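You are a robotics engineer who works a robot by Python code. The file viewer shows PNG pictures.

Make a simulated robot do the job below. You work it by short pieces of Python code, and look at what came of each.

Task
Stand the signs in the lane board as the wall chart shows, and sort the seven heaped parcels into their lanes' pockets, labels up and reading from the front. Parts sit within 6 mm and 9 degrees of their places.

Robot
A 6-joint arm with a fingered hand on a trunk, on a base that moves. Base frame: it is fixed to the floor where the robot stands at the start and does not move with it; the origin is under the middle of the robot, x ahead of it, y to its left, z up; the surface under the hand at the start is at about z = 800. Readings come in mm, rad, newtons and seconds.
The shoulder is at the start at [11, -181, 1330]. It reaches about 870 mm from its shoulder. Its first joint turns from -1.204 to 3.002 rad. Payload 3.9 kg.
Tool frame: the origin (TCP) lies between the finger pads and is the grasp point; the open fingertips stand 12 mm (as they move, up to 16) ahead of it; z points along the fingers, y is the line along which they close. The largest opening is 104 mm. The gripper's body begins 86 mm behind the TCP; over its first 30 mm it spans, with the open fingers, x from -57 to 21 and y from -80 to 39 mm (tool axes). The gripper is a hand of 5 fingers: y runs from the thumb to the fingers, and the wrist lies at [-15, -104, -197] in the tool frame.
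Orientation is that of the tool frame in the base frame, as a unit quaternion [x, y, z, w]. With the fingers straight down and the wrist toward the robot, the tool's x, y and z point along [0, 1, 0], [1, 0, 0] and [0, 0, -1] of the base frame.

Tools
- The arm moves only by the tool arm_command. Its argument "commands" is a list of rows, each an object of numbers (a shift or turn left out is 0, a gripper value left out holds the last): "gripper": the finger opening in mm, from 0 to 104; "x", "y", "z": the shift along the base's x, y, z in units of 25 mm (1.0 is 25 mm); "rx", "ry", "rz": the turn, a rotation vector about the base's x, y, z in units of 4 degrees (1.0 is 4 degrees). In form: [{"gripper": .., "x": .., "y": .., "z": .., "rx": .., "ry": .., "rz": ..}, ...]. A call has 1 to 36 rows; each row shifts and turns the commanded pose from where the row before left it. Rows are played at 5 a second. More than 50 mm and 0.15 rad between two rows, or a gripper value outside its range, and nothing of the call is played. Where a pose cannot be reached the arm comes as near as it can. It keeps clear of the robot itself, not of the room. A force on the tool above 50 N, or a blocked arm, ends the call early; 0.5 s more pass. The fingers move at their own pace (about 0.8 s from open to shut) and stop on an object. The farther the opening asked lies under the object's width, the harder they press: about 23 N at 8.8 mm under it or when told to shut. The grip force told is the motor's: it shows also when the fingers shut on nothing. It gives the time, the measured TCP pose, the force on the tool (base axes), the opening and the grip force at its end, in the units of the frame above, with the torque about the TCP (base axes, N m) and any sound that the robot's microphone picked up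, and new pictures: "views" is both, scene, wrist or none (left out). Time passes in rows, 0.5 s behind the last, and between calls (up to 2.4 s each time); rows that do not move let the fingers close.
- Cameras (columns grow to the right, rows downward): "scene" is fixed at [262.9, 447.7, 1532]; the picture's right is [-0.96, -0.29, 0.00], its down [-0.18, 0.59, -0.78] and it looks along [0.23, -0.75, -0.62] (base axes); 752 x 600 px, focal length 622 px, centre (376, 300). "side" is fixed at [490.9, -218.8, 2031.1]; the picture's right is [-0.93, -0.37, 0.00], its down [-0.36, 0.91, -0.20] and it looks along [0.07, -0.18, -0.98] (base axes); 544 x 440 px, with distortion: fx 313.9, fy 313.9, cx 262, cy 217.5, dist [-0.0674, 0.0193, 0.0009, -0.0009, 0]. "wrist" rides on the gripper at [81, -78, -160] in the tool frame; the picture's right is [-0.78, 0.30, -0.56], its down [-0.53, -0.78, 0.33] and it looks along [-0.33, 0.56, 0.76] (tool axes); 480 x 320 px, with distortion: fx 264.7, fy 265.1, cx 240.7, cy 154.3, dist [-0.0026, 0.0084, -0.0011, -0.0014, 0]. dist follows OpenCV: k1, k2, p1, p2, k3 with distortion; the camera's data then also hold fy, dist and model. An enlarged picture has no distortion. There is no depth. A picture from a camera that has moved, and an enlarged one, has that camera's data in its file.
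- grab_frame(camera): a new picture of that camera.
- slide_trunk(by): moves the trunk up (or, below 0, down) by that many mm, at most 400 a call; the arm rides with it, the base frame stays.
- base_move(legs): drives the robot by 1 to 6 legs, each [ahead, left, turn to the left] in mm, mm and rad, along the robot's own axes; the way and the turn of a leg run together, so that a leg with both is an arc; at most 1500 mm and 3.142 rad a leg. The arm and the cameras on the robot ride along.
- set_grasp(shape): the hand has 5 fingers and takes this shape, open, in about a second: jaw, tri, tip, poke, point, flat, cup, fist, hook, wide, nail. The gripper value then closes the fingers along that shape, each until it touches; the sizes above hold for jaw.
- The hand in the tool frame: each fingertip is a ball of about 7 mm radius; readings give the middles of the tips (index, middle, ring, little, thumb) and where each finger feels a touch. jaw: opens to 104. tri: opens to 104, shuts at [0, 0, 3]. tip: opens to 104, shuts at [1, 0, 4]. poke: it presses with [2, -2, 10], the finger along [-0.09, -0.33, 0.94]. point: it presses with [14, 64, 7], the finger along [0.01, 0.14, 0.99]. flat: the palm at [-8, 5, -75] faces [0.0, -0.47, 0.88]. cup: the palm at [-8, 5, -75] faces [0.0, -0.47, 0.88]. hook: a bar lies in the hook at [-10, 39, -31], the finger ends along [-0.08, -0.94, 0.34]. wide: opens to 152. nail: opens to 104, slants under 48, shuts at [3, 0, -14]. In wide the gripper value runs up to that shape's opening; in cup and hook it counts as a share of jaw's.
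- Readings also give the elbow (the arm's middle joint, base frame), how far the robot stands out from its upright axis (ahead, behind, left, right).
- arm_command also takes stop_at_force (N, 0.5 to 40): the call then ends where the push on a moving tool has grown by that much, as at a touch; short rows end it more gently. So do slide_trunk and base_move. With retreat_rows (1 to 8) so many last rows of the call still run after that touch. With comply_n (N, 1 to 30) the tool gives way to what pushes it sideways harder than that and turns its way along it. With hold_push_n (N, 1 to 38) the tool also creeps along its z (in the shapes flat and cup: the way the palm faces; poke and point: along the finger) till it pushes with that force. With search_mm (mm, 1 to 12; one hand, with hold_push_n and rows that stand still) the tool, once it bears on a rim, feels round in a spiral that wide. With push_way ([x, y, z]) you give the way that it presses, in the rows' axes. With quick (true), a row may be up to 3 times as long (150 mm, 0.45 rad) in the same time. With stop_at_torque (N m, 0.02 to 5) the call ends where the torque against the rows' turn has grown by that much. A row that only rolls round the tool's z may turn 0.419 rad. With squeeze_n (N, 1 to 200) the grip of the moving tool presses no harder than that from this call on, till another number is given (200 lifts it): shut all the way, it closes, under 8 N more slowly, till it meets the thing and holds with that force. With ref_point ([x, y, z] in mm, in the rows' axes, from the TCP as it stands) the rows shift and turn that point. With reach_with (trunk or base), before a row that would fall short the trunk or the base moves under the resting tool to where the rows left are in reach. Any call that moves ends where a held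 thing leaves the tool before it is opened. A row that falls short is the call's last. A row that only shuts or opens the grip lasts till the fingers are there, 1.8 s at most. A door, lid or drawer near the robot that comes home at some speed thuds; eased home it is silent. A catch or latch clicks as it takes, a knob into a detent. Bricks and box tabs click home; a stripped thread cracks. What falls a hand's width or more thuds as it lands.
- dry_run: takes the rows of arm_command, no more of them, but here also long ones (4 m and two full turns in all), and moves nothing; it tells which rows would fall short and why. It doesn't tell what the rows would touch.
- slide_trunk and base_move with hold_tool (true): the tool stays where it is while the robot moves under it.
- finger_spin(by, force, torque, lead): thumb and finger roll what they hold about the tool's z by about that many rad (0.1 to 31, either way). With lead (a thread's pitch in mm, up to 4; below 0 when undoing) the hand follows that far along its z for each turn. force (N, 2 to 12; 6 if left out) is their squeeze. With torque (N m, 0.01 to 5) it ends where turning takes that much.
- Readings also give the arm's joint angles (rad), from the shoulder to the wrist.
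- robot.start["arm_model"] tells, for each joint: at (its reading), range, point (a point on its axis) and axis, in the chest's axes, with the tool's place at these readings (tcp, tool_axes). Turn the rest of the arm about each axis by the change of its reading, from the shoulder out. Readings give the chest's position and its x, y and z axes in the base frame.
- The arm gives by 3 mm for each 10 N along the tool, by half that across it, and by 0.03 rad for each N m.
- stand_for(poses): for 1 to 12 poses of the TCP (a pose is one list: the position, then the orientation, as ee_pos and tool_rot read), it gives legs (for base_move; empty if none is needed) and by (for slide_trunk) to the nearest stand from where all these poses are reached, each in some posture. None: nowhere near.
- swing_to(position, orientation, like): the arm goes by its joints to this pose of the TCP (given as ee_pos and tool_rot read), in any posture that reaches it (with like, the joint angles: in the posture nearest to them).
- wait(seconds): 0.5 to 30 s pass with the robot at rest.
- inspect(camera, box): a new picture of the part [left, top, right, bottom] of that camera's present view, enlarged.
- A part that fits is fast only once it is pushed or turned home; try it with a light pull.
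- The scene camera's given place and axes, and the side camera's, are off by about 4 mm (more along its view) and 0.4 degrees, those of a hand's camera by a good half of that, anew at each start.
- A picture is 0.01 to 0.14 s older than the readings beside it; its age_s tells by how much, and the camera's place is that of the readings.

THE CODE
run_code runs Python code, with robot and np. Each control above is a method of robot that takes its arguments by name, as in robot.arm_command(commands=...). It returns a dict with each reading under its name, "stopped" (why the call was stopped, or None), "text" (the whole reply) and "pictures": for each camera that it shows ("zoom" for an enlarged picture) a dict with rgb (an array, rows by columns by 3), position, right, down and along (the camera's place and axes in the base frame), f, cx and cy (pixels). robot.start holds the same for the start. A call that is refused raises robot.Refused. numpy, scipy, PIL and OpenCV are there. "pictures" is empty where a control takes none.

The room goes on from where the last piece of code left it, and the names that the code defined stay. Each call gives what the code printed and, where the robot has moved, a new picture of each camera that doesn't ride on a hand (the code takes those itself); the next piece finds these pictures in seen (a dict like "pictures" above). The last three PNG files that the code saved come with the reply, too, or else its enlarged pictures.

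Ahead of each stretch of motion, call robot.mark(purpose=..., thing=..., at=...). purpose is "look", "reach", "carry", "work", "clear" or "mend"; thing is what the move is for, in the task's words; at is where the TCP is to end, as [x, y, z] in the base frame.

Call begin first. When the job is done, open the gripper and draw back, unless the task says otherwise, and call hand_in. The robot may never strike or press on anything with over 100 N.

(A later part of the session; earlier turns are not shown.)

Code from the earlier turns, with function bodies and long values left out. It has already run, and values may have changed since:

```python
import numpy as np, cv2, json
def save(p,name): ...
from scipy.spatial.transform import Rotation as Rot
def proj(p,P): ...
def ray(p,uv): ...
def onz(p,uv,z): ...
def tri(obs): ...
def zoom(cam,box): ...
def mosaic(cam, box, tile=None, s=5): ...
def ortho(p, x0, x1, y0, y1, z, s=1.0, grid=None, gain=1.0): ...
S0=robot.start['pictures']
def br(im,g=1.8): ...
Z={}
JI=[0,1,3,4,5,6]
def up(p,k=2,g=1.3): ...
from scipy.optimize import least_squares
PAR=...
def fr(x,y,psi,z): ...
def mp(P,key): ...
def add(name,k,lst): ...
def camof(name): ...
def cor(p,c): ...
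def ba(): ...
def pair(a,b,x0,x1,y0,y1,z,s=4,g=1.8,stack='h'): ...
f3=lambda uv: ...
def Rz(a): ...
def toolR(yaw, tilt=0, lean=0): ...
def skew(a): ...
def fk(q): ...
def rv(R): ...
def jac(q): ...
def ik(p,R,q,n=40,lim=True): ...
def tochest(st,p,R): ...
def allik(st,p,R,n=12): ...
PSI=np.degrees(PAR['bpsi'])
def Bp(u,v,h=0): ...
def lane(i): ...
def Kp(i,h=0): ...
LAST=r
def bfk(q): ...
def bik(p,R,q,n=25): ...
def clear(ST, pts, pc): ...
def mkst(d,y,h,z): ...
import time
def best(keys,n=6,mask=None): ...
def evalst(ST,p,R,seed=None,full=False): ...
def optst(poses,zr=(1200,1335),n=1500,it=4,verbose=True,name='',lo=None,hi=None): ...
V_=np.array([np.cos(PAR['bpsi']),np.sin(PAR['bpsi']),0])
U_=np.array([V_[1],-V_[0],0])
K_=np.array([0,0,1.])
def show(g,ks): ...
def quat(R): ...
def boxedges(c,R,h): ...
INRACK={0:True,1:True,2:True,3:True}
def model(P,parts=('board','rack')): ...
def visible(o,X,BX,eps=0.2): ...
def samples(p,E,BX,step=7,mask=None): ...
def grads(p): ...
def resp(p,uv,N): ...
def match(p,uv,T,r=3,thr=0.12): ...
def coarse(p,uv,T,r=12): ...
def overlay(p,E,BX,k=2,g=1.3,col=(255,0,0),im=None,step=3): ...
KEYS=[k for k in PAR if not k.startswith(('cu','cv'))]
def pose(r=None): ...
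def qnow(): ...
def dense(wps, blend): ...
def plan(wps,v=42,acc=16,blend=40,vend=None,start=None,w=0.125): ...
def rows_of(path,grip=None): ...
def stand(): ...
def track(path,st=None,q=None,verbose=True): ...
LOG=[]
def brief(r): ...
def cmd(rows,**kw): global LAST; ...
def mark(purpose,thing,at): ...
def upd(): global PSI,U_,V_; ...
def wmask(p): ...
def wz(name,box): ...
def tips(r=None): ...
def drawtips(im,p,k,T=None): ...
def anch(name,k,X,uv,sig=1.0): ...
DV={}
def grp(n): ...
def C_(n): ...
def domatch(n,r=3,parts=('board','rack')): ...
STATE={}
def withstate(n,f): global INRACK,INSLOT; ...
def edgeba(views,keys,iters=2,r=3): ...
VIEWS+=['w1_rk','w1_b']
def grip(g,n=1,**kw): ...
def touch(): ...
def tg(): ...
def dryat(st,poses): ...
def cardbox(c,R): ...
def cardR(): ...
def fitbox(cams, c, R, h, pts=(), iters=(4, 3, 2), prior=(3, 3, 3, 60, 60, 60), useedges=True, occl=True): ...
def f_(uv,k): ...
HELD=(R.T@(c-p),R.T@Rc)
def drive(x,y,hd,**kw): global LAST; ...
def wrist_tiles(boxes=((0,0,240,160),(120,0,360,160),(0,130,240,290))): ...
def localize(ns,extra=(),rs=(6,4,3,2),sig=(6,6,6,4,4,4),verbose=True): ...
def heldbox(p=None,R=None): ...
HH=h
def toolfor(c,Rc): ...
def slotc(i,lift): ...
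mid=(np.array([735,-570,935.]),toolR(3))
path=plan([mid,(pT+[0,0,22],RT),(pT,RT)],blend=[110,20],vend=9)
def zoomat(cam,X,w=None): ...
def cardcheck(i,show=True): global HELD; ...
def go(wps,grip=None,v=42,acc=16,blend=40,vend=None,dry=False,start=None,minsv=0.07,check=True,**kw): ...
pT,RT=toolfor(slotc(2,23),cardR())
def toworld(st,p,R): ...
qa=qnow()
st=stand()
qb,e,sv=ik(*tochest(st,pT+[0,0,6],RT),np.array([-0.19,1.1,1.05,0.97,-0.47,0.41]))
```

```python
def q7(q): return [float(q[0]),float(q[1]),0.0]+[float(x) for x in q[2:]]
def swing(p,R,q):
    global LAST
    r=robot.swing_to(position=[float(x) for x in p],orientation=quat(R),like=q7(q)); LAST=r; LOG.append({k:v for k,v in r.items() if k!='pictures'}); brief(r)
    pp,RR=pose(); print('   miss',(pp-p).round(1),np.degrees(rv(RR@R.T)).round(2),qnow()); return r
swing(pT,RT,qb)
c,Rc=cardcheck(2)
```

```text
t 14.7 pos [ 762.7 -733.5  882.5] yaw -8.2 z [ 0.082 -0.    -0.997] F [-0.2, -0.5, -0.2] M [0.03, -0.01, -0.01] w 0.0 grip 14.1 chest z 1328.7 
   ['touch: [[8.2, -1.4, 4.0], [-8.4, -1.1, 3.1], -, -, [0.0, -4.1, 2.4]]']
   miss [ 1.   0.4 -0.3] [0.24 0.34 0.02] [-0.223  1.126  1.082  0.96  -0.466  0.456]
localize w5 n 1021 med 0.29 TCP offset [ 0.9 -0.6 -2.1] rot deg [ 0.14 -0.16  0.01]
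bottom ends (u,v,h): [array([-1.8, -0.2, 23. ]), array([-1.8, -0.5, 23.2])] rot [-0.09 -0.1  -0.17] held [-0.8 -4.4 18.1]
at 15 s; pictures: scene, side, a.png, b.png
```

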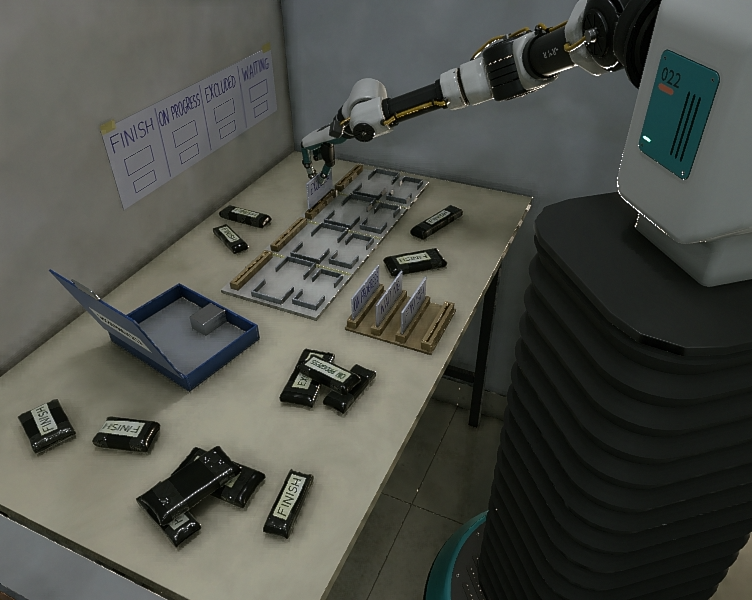

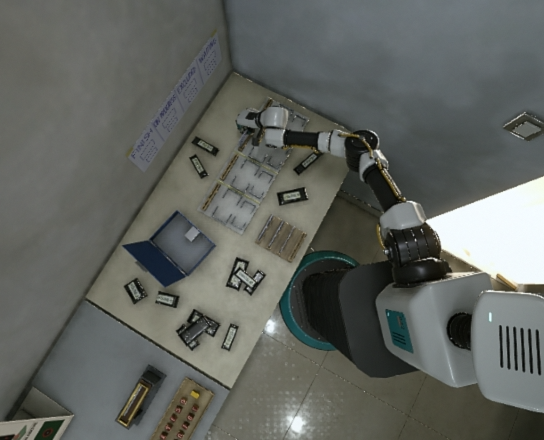

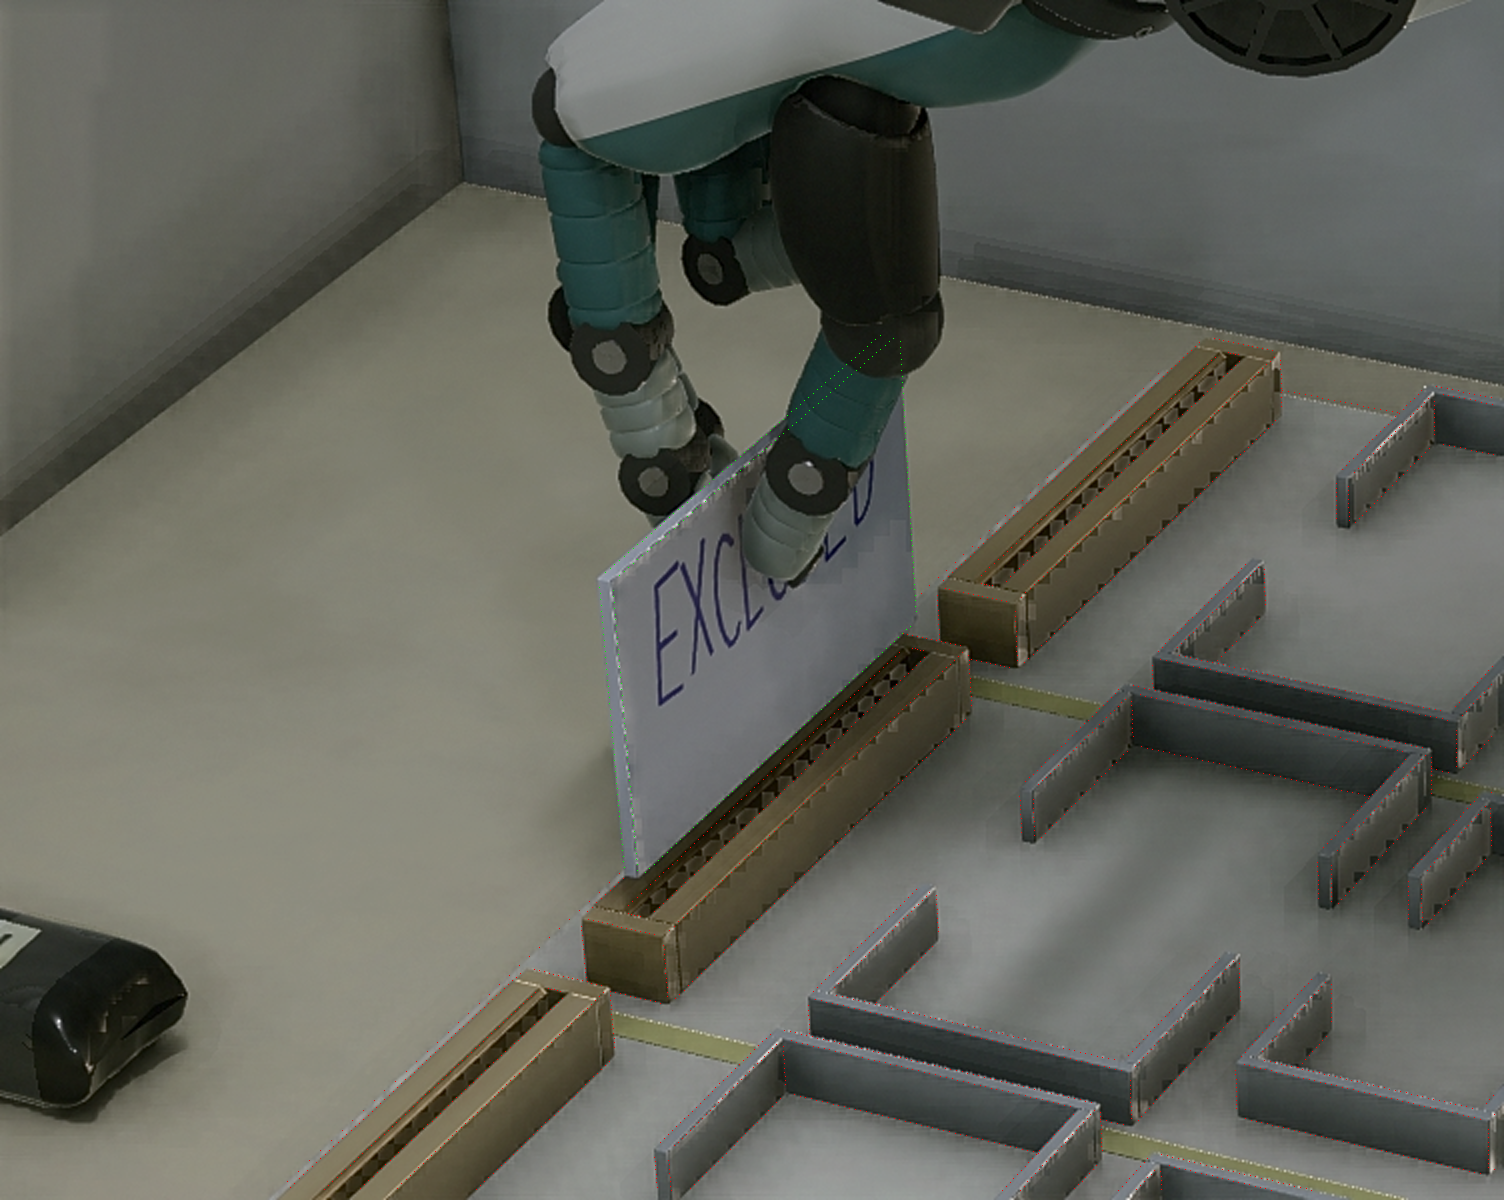

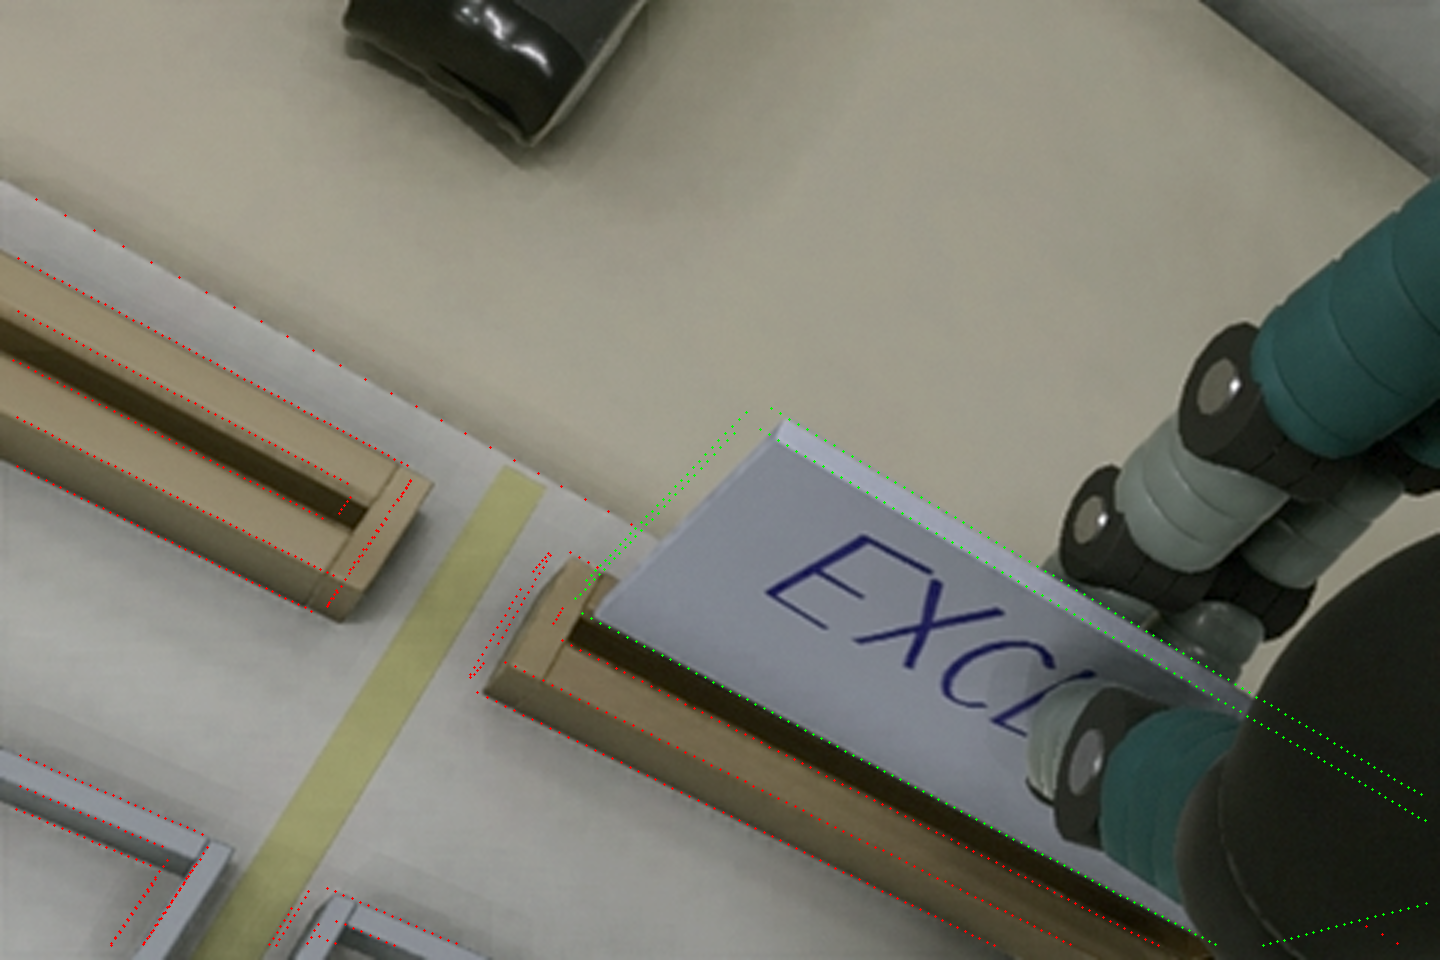

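```python
def score(p,X,Tw,cap=0.6):
    uv=proj(p,X); T=proj(p,X+Tw)-uv; T/=np.linalg.norm(T,axis=-1)[...,None]; return np.minimum(resp(p,uv,np.stack([-T[...,1],T[...,0]],-1)),cap).sum(-1)
def localize(ns,extra=(),rs=(3,3,2),sig=(4,4,4,4,4,4),verbose=True,rng_=5):
    g=grp(ns[0]); DV[g]=np.zeros(6); E,BX=model(PAR); BX=BX+list(extra)
    sh=np.array([u*U_+v*V_+h*K_ for u in np.arange(-rng_,rng_+.1,.7) for v in np.arange(-rng_,rng_+.1,.7) for h in (-2.5,0,2.5)]); tot=np.zeros(len(sh))
    for n in ns:
        p=C_(n); idx,ts,uv,T=samples(p,E,BX,12,Z[n]['mask'])
        if len(idx)==0: continue
        X=E[idx,0]+ts[:,None]*(E[idx,1]-E[idx,0]); Tw=E[idx,1]-E[idx,0]; Tw/=np.linalg.norm(Tw,axis=1)[:,None]
        tot+=score(p,X[None]-sh[:,None],Tw[None])
    p=C_(ns[0]); DV[g][3:]=np.stack([p['right'],p['down'],p['along']])@sh[tot.argmax()]
    for r in rs:
        D=[]
        for n in ns:
            p=C_(n); idx,ts,uv,T=samples(p,E,BX,6,Z[n]['mask'])
            if len(idx)==0: continue
            q,N,ok,b=match(p,uv,T,r); X=E[idx,0]+ts[:,None]*(E[idx,1]-E[idx,0]); D.append((cor(Z[n],'wrist'),X[ok],q[ok],N[ok]))
        def res(x):
            e=np.concatenate([((proj(cor(p,x),X)-q)*N).sum(1) for p,X,q,N in D]); res.e=e
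            return np.r_[np.sign(e)*np.sqrt(np.log1p((e/(r/4))**2))*0.4,x/np.array(sig)]
        DV[g]=least_squares(res,DV[g]).x; res(DV[g])
    a=cor(Z[ns[0]],'wrist'); b=C_(ns[0]); Ma=np.stack([a['right'],a['down'],a['along']],1); Mb=np.stack([b['right'],b['down'],b['along']],1)
    dR=Mb@Ma.T; p,R=Z[ns[0]]['tcp']; pt=b['position']+dR@(p-a['position'])
    if verbose: print('localize',g,'n',len(res.e),'med %.2f'%np.median(np.abs(res.e)),'TCP offset',(pt-p).round(1),'rot deg',np.degrees(rv(dR)).round(2))
    return pt,dR@R
HELD=(np.array([-2.1,-3.3,18.0]),HELD[1])
def cardcheck(i,show=True):
    global HELD,OFF
    ns=wrist_tiles(((60,90,270,250),(0,0,240,160),(0,130,240,290))); pt,Rt=localize(ns,[heldbox()])
    c,Rc,h=heldbox(pt,Rt); a=zoomat('scene',c); b=C_(ns[0]); grads(a)
    c,Rc=fitbox([a,b],c,Rc,h,iters=(5,4,3,2))
    HELD=(Rt.T@(c-pt),Rt.T@Rc); p,R=pose(); OFF=(pt-p,Rt@R.T)
    M=cardR(); o=Bp(lane(i),PAR['vh'],0)
    print('bottom ends (u,v,h):',[(M.T@(c+Rc@(h*[s_,0,-1])-o)-[s_*h[0],0,0]).round(1) for s_ in (-1,1)],'rot',np.degrees(rv(M.T@Rc)).round(2),'held',HELD[0].round(1))
    if show:
        E,BX=model(PAR); Ec=np.array(boxedges(c,Rc,h)); BX=BX+[(c,Rc,h)]
        for n,q,k in (('a',a,2),('b',b,3)): save(overlay(q,Ec,BX,k,col=(0,255,0),im=overlay(q,E,BX,k)),n+'.png')
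    return c,Rc
c,Rc=cardcheck(2)
```

```text
localize w6 n 1105 med 0.26 TCP offset [ 1.1  2.2 -1.5] rot deg [-0.08 -0.05 -0.06]
bottom ends (u,v,h): [array([-5. ,  0.3, 22.8]), array([-5. , -2.5, 25.1])] rot [ 0.04 -1.2  -1.49] held [ 0.7 -5.9 15.6]
at 15 s; pictures: a.png, b.png
```

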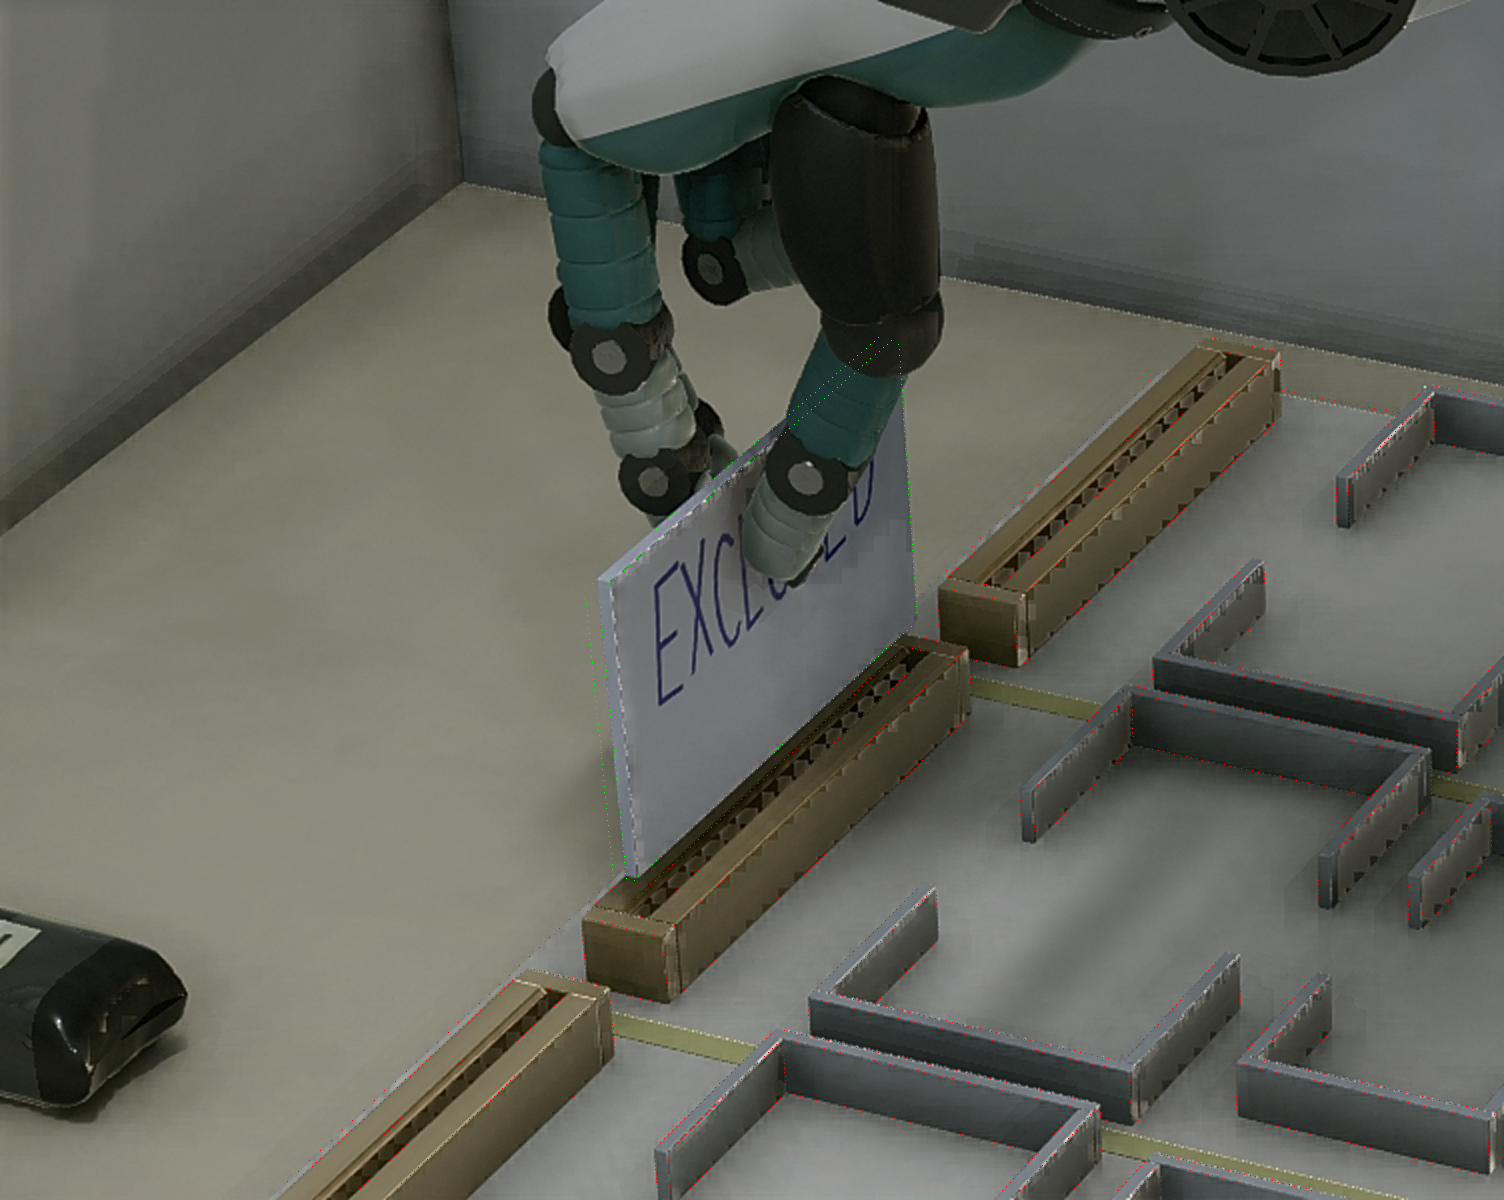

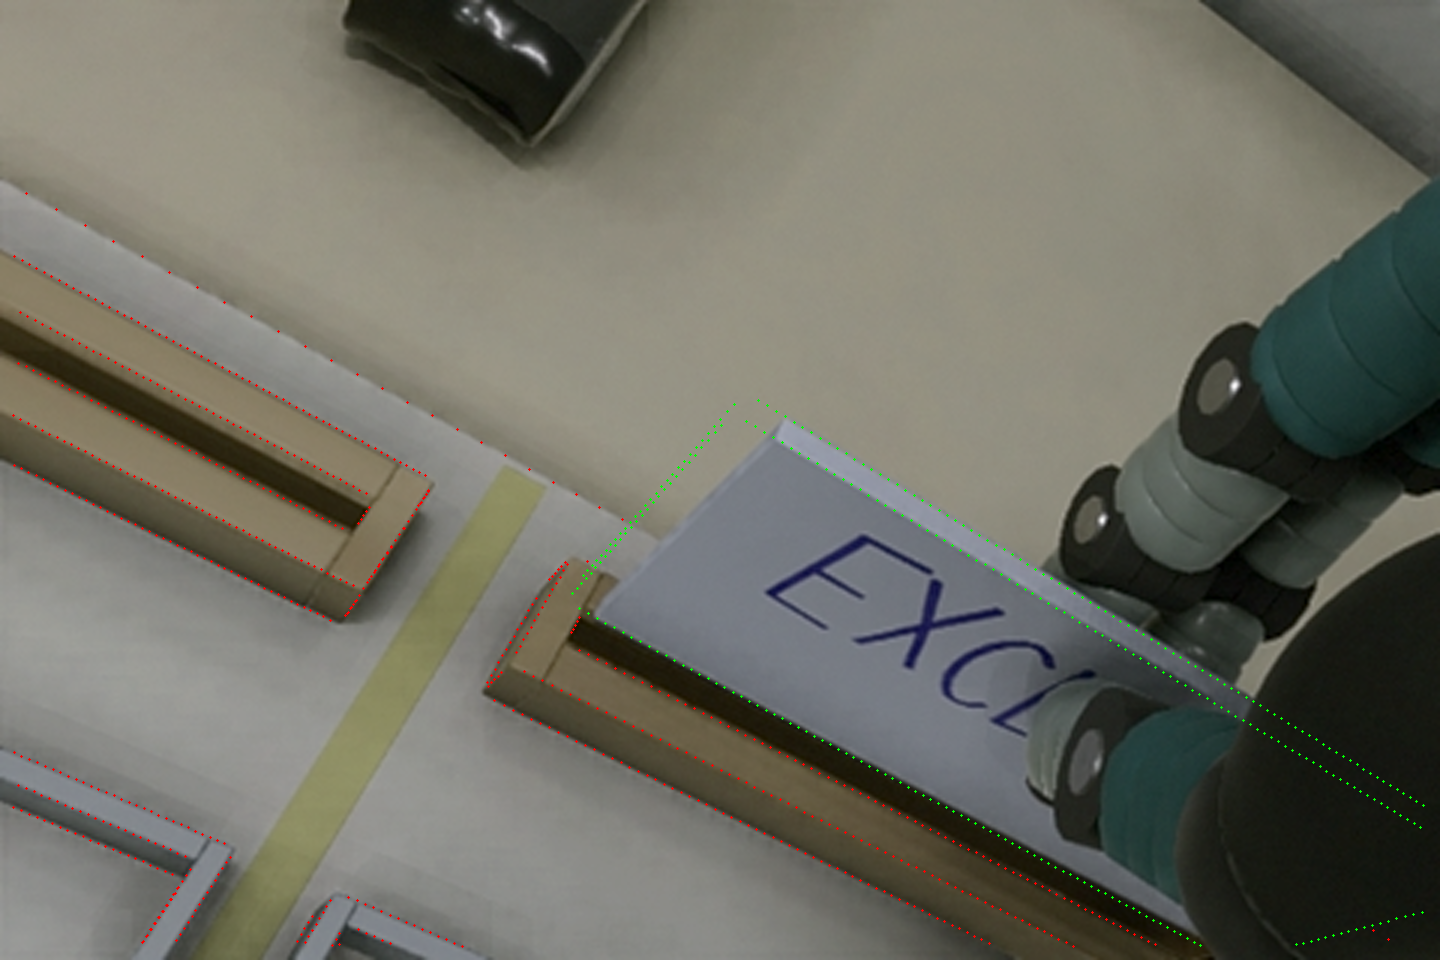

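```python
HELD0=(np.array([-2.1,-3.3,18.0]),Rot.from_rotvec(np.radians([0,0,0])).as_matrix()@toolR(PSI).T@cardR()@Rot.from_rotvec(np.radians([-4.8,-0.8,0.45])).as_matrix())
HELD=HELD0
def domatch(n,r=3):
    E,BX=model(PAR); p=C_(n); idx,ts,uv,T=samples(p,E,BX+Z[n].get('extra',[]),9,Z[n].get('mask'))
    if len(idx)==0: return idx,ts,np.zeros((0,2)),np.zeros((0,2))
    q,N,ok,b=match(p,uv,T,r); return idx[ok],ts[ok],q[ok],N[ok]
STATE['w2_c']=(dict(INRACK),{})
NEW=['w2_c','w3_2','w4_0','w4_1','w4_2','w6_0','w6_1','w6_2']
for n in NEW: Z[n]['extra']=[heldbox(*Z[n]['tcp'])]
for g in ('w3','w4','w6'): print(g,DV[g].round(1))
VIEWS+=NEW; t0=time.time(); edgeba(VIEWS,KEYS,2); print(time.time()-t0)
def cardfit(i,wp,sp,ns=None,show=True):
    global HELD,OFF
    ns=ns or wrist_tiles(((60,90,270,250),(0,0,240,160),(0,130,240,290))); pt,Rt=localize(ns,[heldbox()])
    c,Rc,h=heldbox(pt,Rt); a=zoomat('scene',c) if sp is None or 'pic' not in sp else sp['pic']; b=C_(ns[0]); grads(a)
    pts=[(b,s,f_(uv,3)) for s,uv in wp.items()]+[(a,s,f_(uv,2)) for s,uv in sp.items() if s!='pic']
    c,Rc=fitbox([a,b],c,Rc,h,pts=pts,iters=(2,2))
    HELD=(Rt.T@(c-pt),Rt.T@Rc); p,R=pose(); OFF=(pt-p,Rt@R.T)
    M=cardR(); o=Bp(lane(i),PAR['vh'],0)
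    print('bottom ends (u,v,h):',[(M.T@(c+Rc@(h*[s_,0,-1])-o)-[s_*h[0],0,0]).round(1) for s_ in (-1,1)],'rot',np.degrees(rv(M.T@Rc)).round(2),'held',HELD[0].round(1),[(proj(q,c+Rc@(h*np.array(s)))-uv).round(1).tolist() for q,s,uv in pts])
    if show:
        E,BX=model(PAR); Ec=np.array(boxedges(c,Rc,h)); BX=BX+[(c,Rc,h)]
        for n,q,k in (('a',a,2),('b',b,3)): save(overlay(q,Ec,BX,k,col=(0,255,0),im=overlay(q,E,BX,k)),n+'.png')
    return c,Rc
Z['sc_h']=zoom('scene',[250,130,376,231]); save(up(Z['sc_h']),'a.png')
```

```text
w3 [ 0.2  2.   3.9 -0.3  1.4 -0.9]
w4 [ 0.8 -1.7  1.2 -0.   0.5 -1.2]
w6 [-0.1  1.9  0.3 -2.8 -1.3  0.8]
{'bx': 624.2, 'by': -353.0, 'bpsi': -0.1354, 'zt': 802.5, 'hb': 8.1, 'Lb': 578.7, 'Wb': 209.2, 'pitch': 144.8, 'vh': 185.1, 'Lh': 124.6, 'Wh': 17.8, 'Hh': 14.7, 'Ls': 114.9, 'Ws': 5.5, 'vb': 110.1, 'Lbo': 132.7, 'Wbo': 66.7, 't': 2.8, 'Hp': 11.6, 'gb': 40.5, 'vs': 35.2, 'Lso': 110.7, 'Wso': 50.7, 'gs': 40.5, 'rx': 404.3, 'ry': -321.3, 'rpsi': -0.1346, 'hr': 5.0, 'Lr': 132.9, 'Wr': 165.1, 'rp': 47.0, 'Lc': 111.8, 'Tc': 2.9, 'Hc': 61.7}
{'scene': array([ 8.9, -2.2,  8.2, -1.9,  3. ,  2.9]), 'side': array([-0.9,  5.7, -2.8, -2.4, -1.8, -3.7]), 'wrist': array([-4.1,  1.2,  4. ,  2.7, -1.6, -3.8])} {'w0': array([ 0.7,  0.1, -0. ,  0.1, -0.3,  0. ]), 'w1': array([-0.3, -0.2,  0.4,  0.1, -0.2, -0. ]), 'w2': array([-0.3,  0.4, -0.1,  0.1,  0.2,  0.2]), 'w3': array([-0.5,  0.4, -0.2,  0.2,  0.3,  0. ]), 'w4': array([-0.3, -0.2,  0. ,  0.3,  0.2, -0.8]), 'w6': array([ 0.3, -0.4,  0.3, -0.6, -0.4,  0.6])} [[-0.7, -0.1], [0.0, 0.8], [-0.2, -1.2], [0.6, -0.6], [-0.7, 0.5], [2.2, -0.5], [-0.6, 0.2]]
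38.17711162567139
at 15 s; pictures: a.png
```

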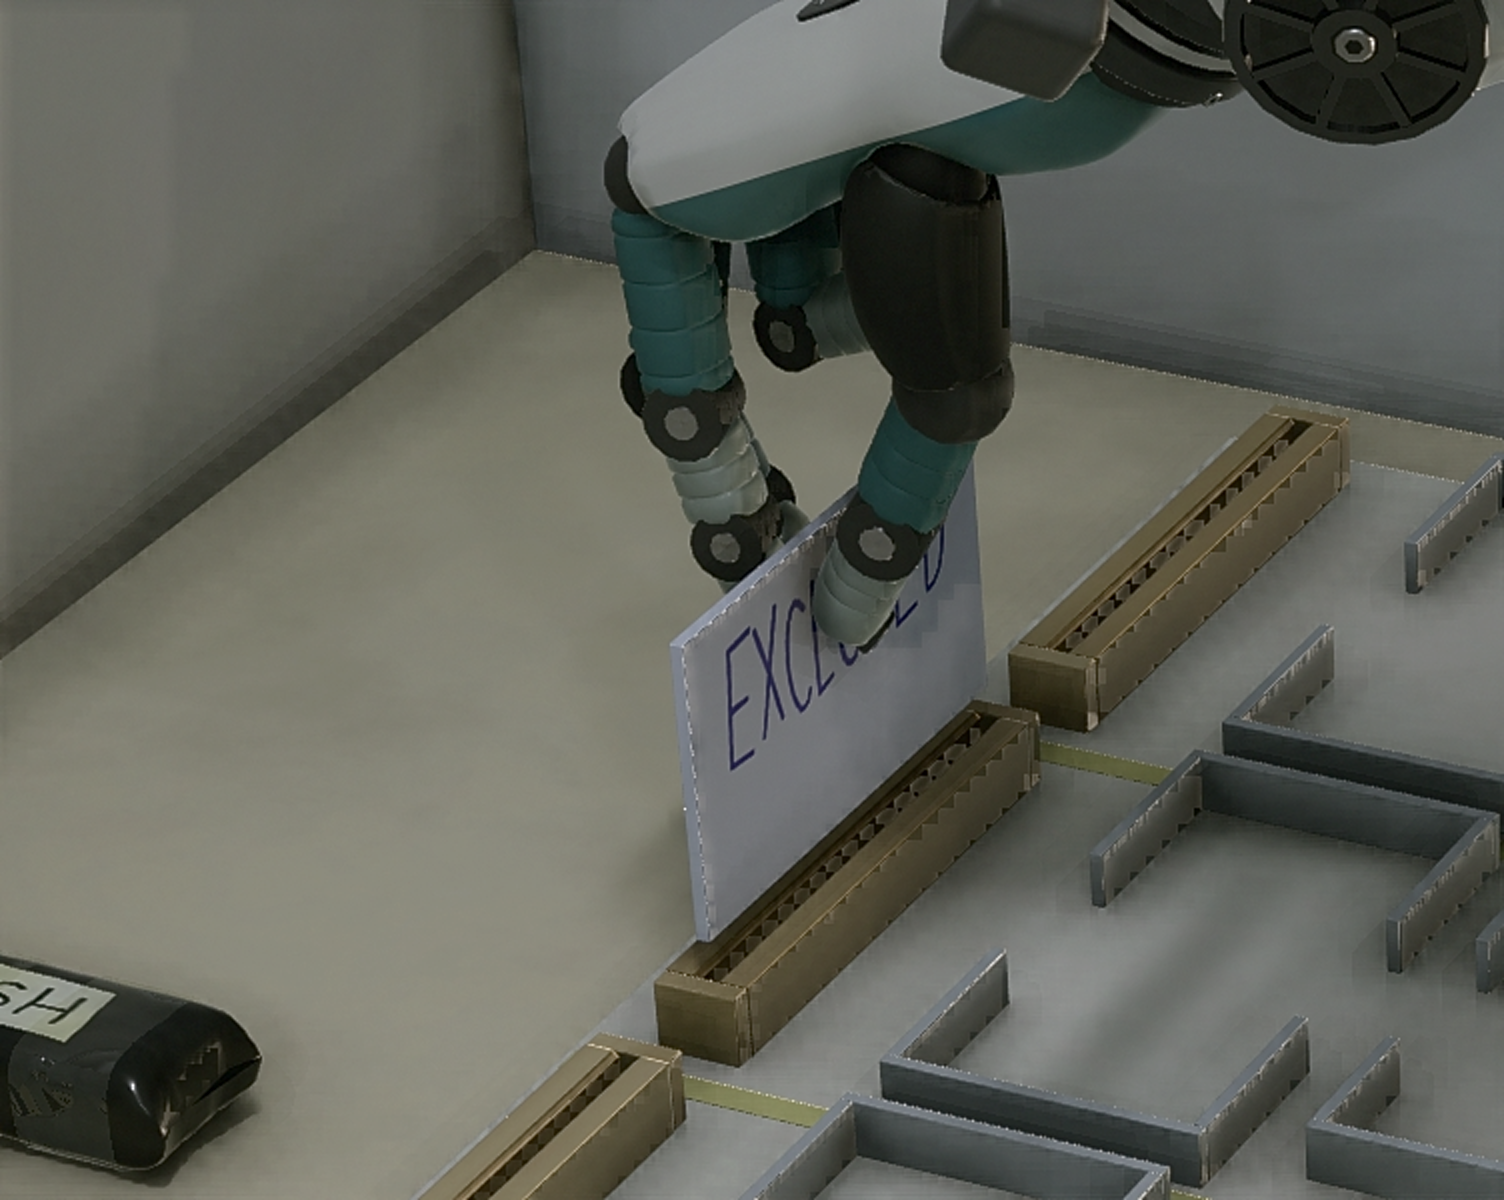

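```python
c,Rc=cardfit(2,{(-1,1,1):(786,417),(-1,-1,1):(774,436),(-1,-1,-1):(595,615)},{'pic':C_('sc_h'),(-1,1,1):(670,644),(-1,-1,1):(683,647),(-1,1,-1):(697,940),(-1,-1,-1):(710,942),(1,-1,-1):(987,687)},ns=['w6_0','w6_1','w6_2'])
```

```text
localize w6 n 1114 med 0.23 TCP offset [ 0.7  0.5 -1.2] rot deg [-0.09 -0.03 -0.06]
bottom ends (u,v,h): [array([-1.1,  0.2, 22.5]), array([-1.1, -0.3, 22.8])] rot [-0.3  -0.11 -0.24] held [-3.2 -5.5 16.7] [[0.1, 0.1], [0.5, 0.8], [-0.9, 0.7], [-0.1, -0.1], [0.3, -0.1], [-0.1, -0.5], [0.1, -0.0], [0.0, -0.8]]
at 15 s; pictures: a.png, b.png
```

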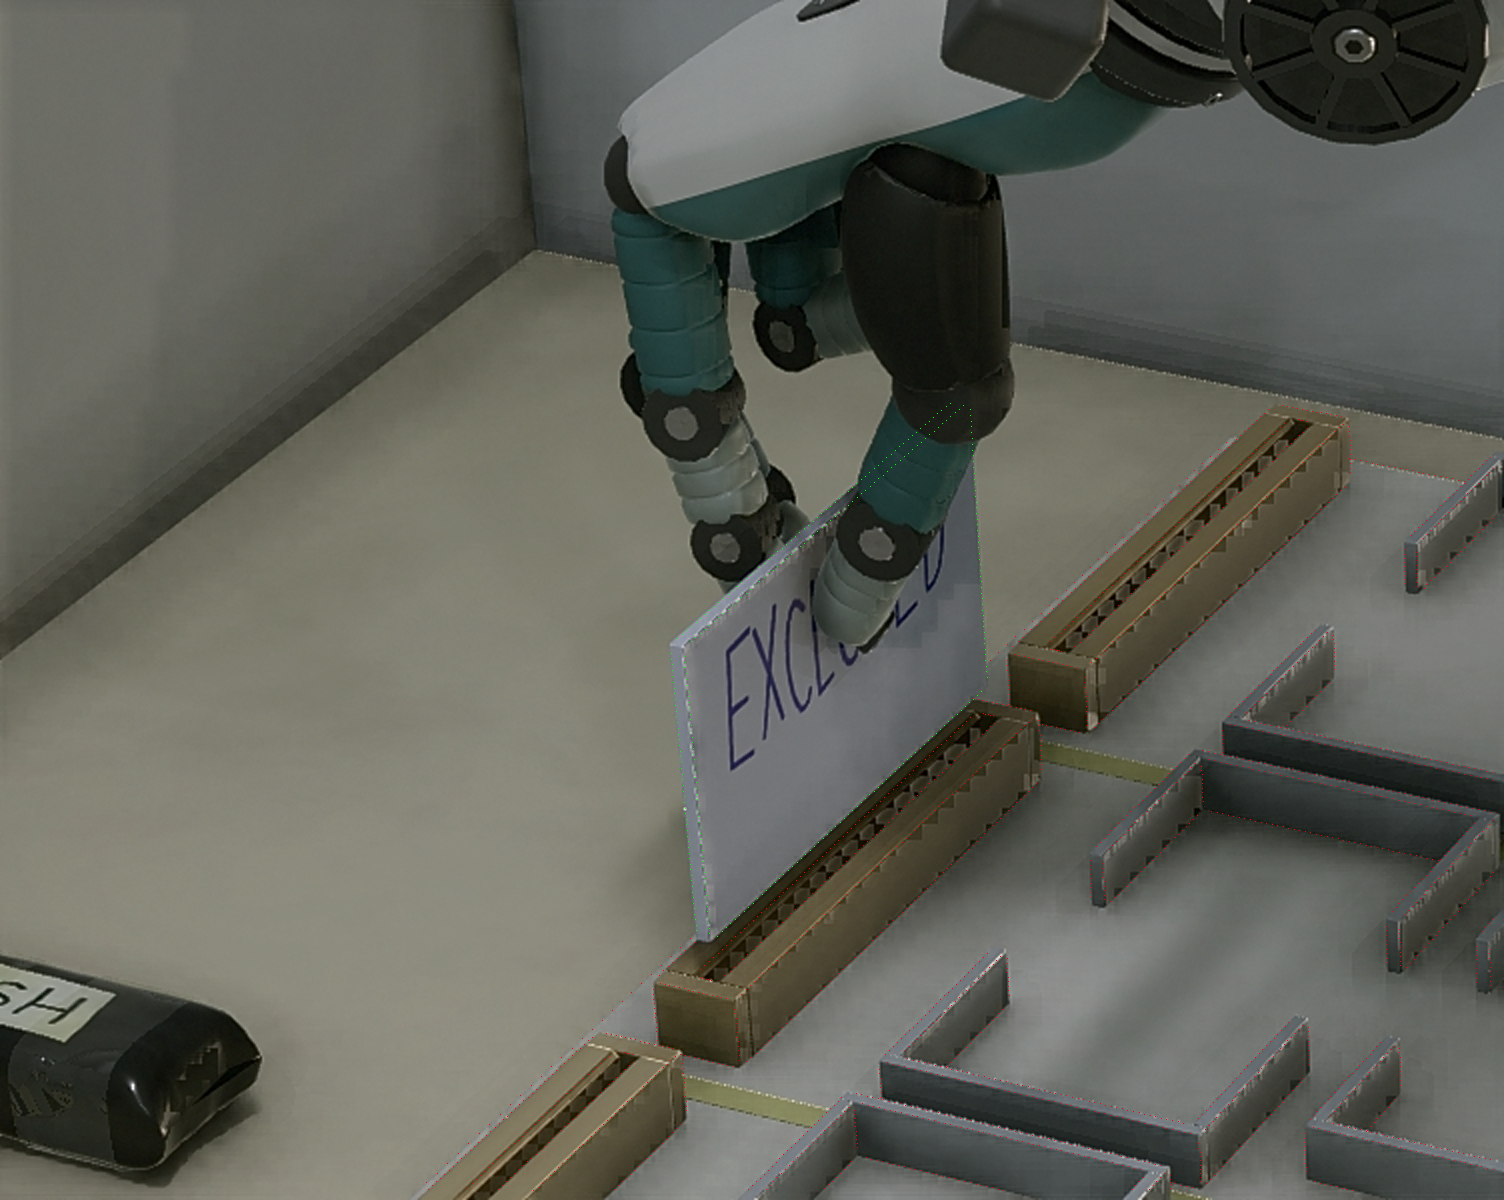

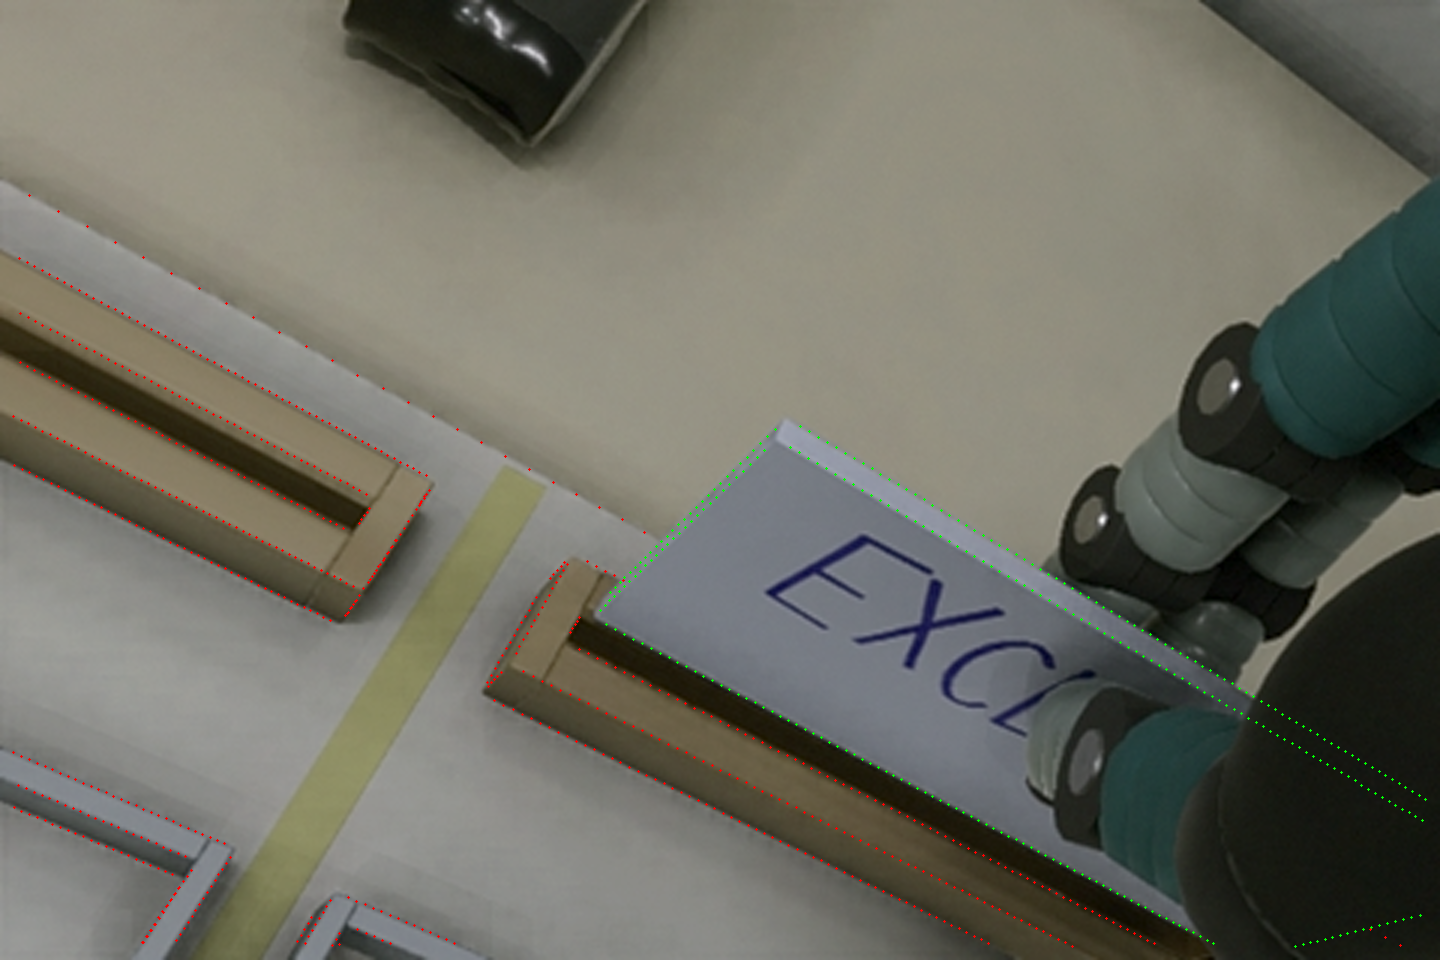

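```python
def cardnow():
    p,R=pose(); pt=p+OFF[0]; Rt=OFF[1]@R; return pt+Rt@HELD[0],Rt@HELD[1]
def target(c,Rc):
    p,R=toolfor(c,Rc); return p-OFF[0],OFF[1].T@R
def ends(i):
    c,Rc=cardnow(); M=cardR(); o=Bp(lane(i),PAR['vh'],0); e=np.array([(M.T@(c+Rc@(HH*[s_,0,-1])-o)-[s_*HH[0],0,0]) for s_ in (-1,1)]); print('   ends',e.round(1).tolist()); return e
def insert(i):
    go([target(slotc(i,16.5),cardR())],acc=4,v=5); e=ends(i)
    if np.abs(e[:,1]).max()>1.0 or np.abs(e[:,0]).max()>1.2:
        go([target(slotc(i,15.5),cardR())],acc=4,v=5); e=ends(i)
    p,R=pose(); d=-e.mean(0)
    n=5; rows=[dict(x=float(x[0]),y=float(x[1]),z=float(x[2])) for x in [(cardR()@np.array([d[0]*(k==0)*.5,d[1]*(k==0)*.5,(d[2]-0.8)/n]))/25 for k in range(n)]]
    cmd(rows,stop_at_force=4); return ends(i)
insert(2); touch()
save(up(zoom('scene',[250,130,376,231])),'a.png'); save(up(zoom('wrist',[60,90,270,250]),3),'b.png')
```

```text
track n=2 err 0.000 sv 0.14 jm 0.98 col 164 wall 184 tab 178 dq 0.02 q end [-0.14  1.08  1.01  1.   -0.48  0.33]
t 16.4 pos [ 760.7 -735.4  876.2] yaw -8.1 z [ 0.092 -0.005 -0.996] F [-0.5, -0.3, 0.1] M [-0.01, 0.0, 0.03] w 0.0 grip 13.7 chest z 1328.7 
   ['touch: [[8.3, -0.9, 4.3], [-8.9, -0.9, 3.7], -, -, [-0.1, -3.6, 2.5]]', "joints allow a turn about the tool's z of: [1.396, 0.0]"]
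   miss [-1.6 -0.8 -0.2] [-0.36 -0.23 -0.16]
   ends [[1.3, -1.1, 16.0], [1.3, -1.5, 16.6]]
track n=1 err 0.000 sv 0.14 jm 0.97 col 163 wall 184 tab 177 dq 0.04 q end [-0.14  1.07  1.01  1.   -0.48  0.33]
t 17.0 pos [ 763.5 -734.6  875.7] yaw -7.8 z [ 0.091  0.005 -0.996] F [1.1, -0.6, -0.1] M [0.01, 0.0, -0.02] w 0.0 grip 13.6 chest z 1328.7 
   ['touch: [[8.6, -0.9, 3.9], [-8.3, -1.6, 4.2], -, -, [-0.1, -4.4, 3.3]]', "joints allow a turn about the tool's z of: [1.396, 0.0]"]
   miss [1.2 0.  0.3] [ 0.2  -0.19  0.26]
   ends [[-0.3, 1.0, 16.0], [-0.3, 1.6, 15.6]]
t 18.6 pos [ 762.  -734.6  859.6] yaw -7.8 z [ 0.091  0.005 -0.996] F [1.3, 0.3, 0.6] M [0.0, -0.02, 0.01] w 0.0 grip 13.4 chest z 1328.7 
   ['touch: [[8.5, -0.8, 3.6], [-7.7, -1.1, 4.2], -, -, [0.0, -4.2, 3.4]]', "joints allow a turn about the tool's z of: [1.396, 0.0]"]
   ends [[-0.1, -0.4, -0.1], [-0.1, 0.1, -0.5]]
['fingertips: [[7.8, 3.2, 3.4], [-8.3, 3.9, 3.7], [-24.5, -4.2, -65.7], [-37.4, -5.9, -69.9], [0.2, -9.0, 3.0]]', 'touch: [[8.5, -0.8, 3.6], [-7.7, -1.1, 4.2], -, -, [0.0, -4.2, 3.4]]']
at 19 s; pictures: scene, side, a.png, b.png
```

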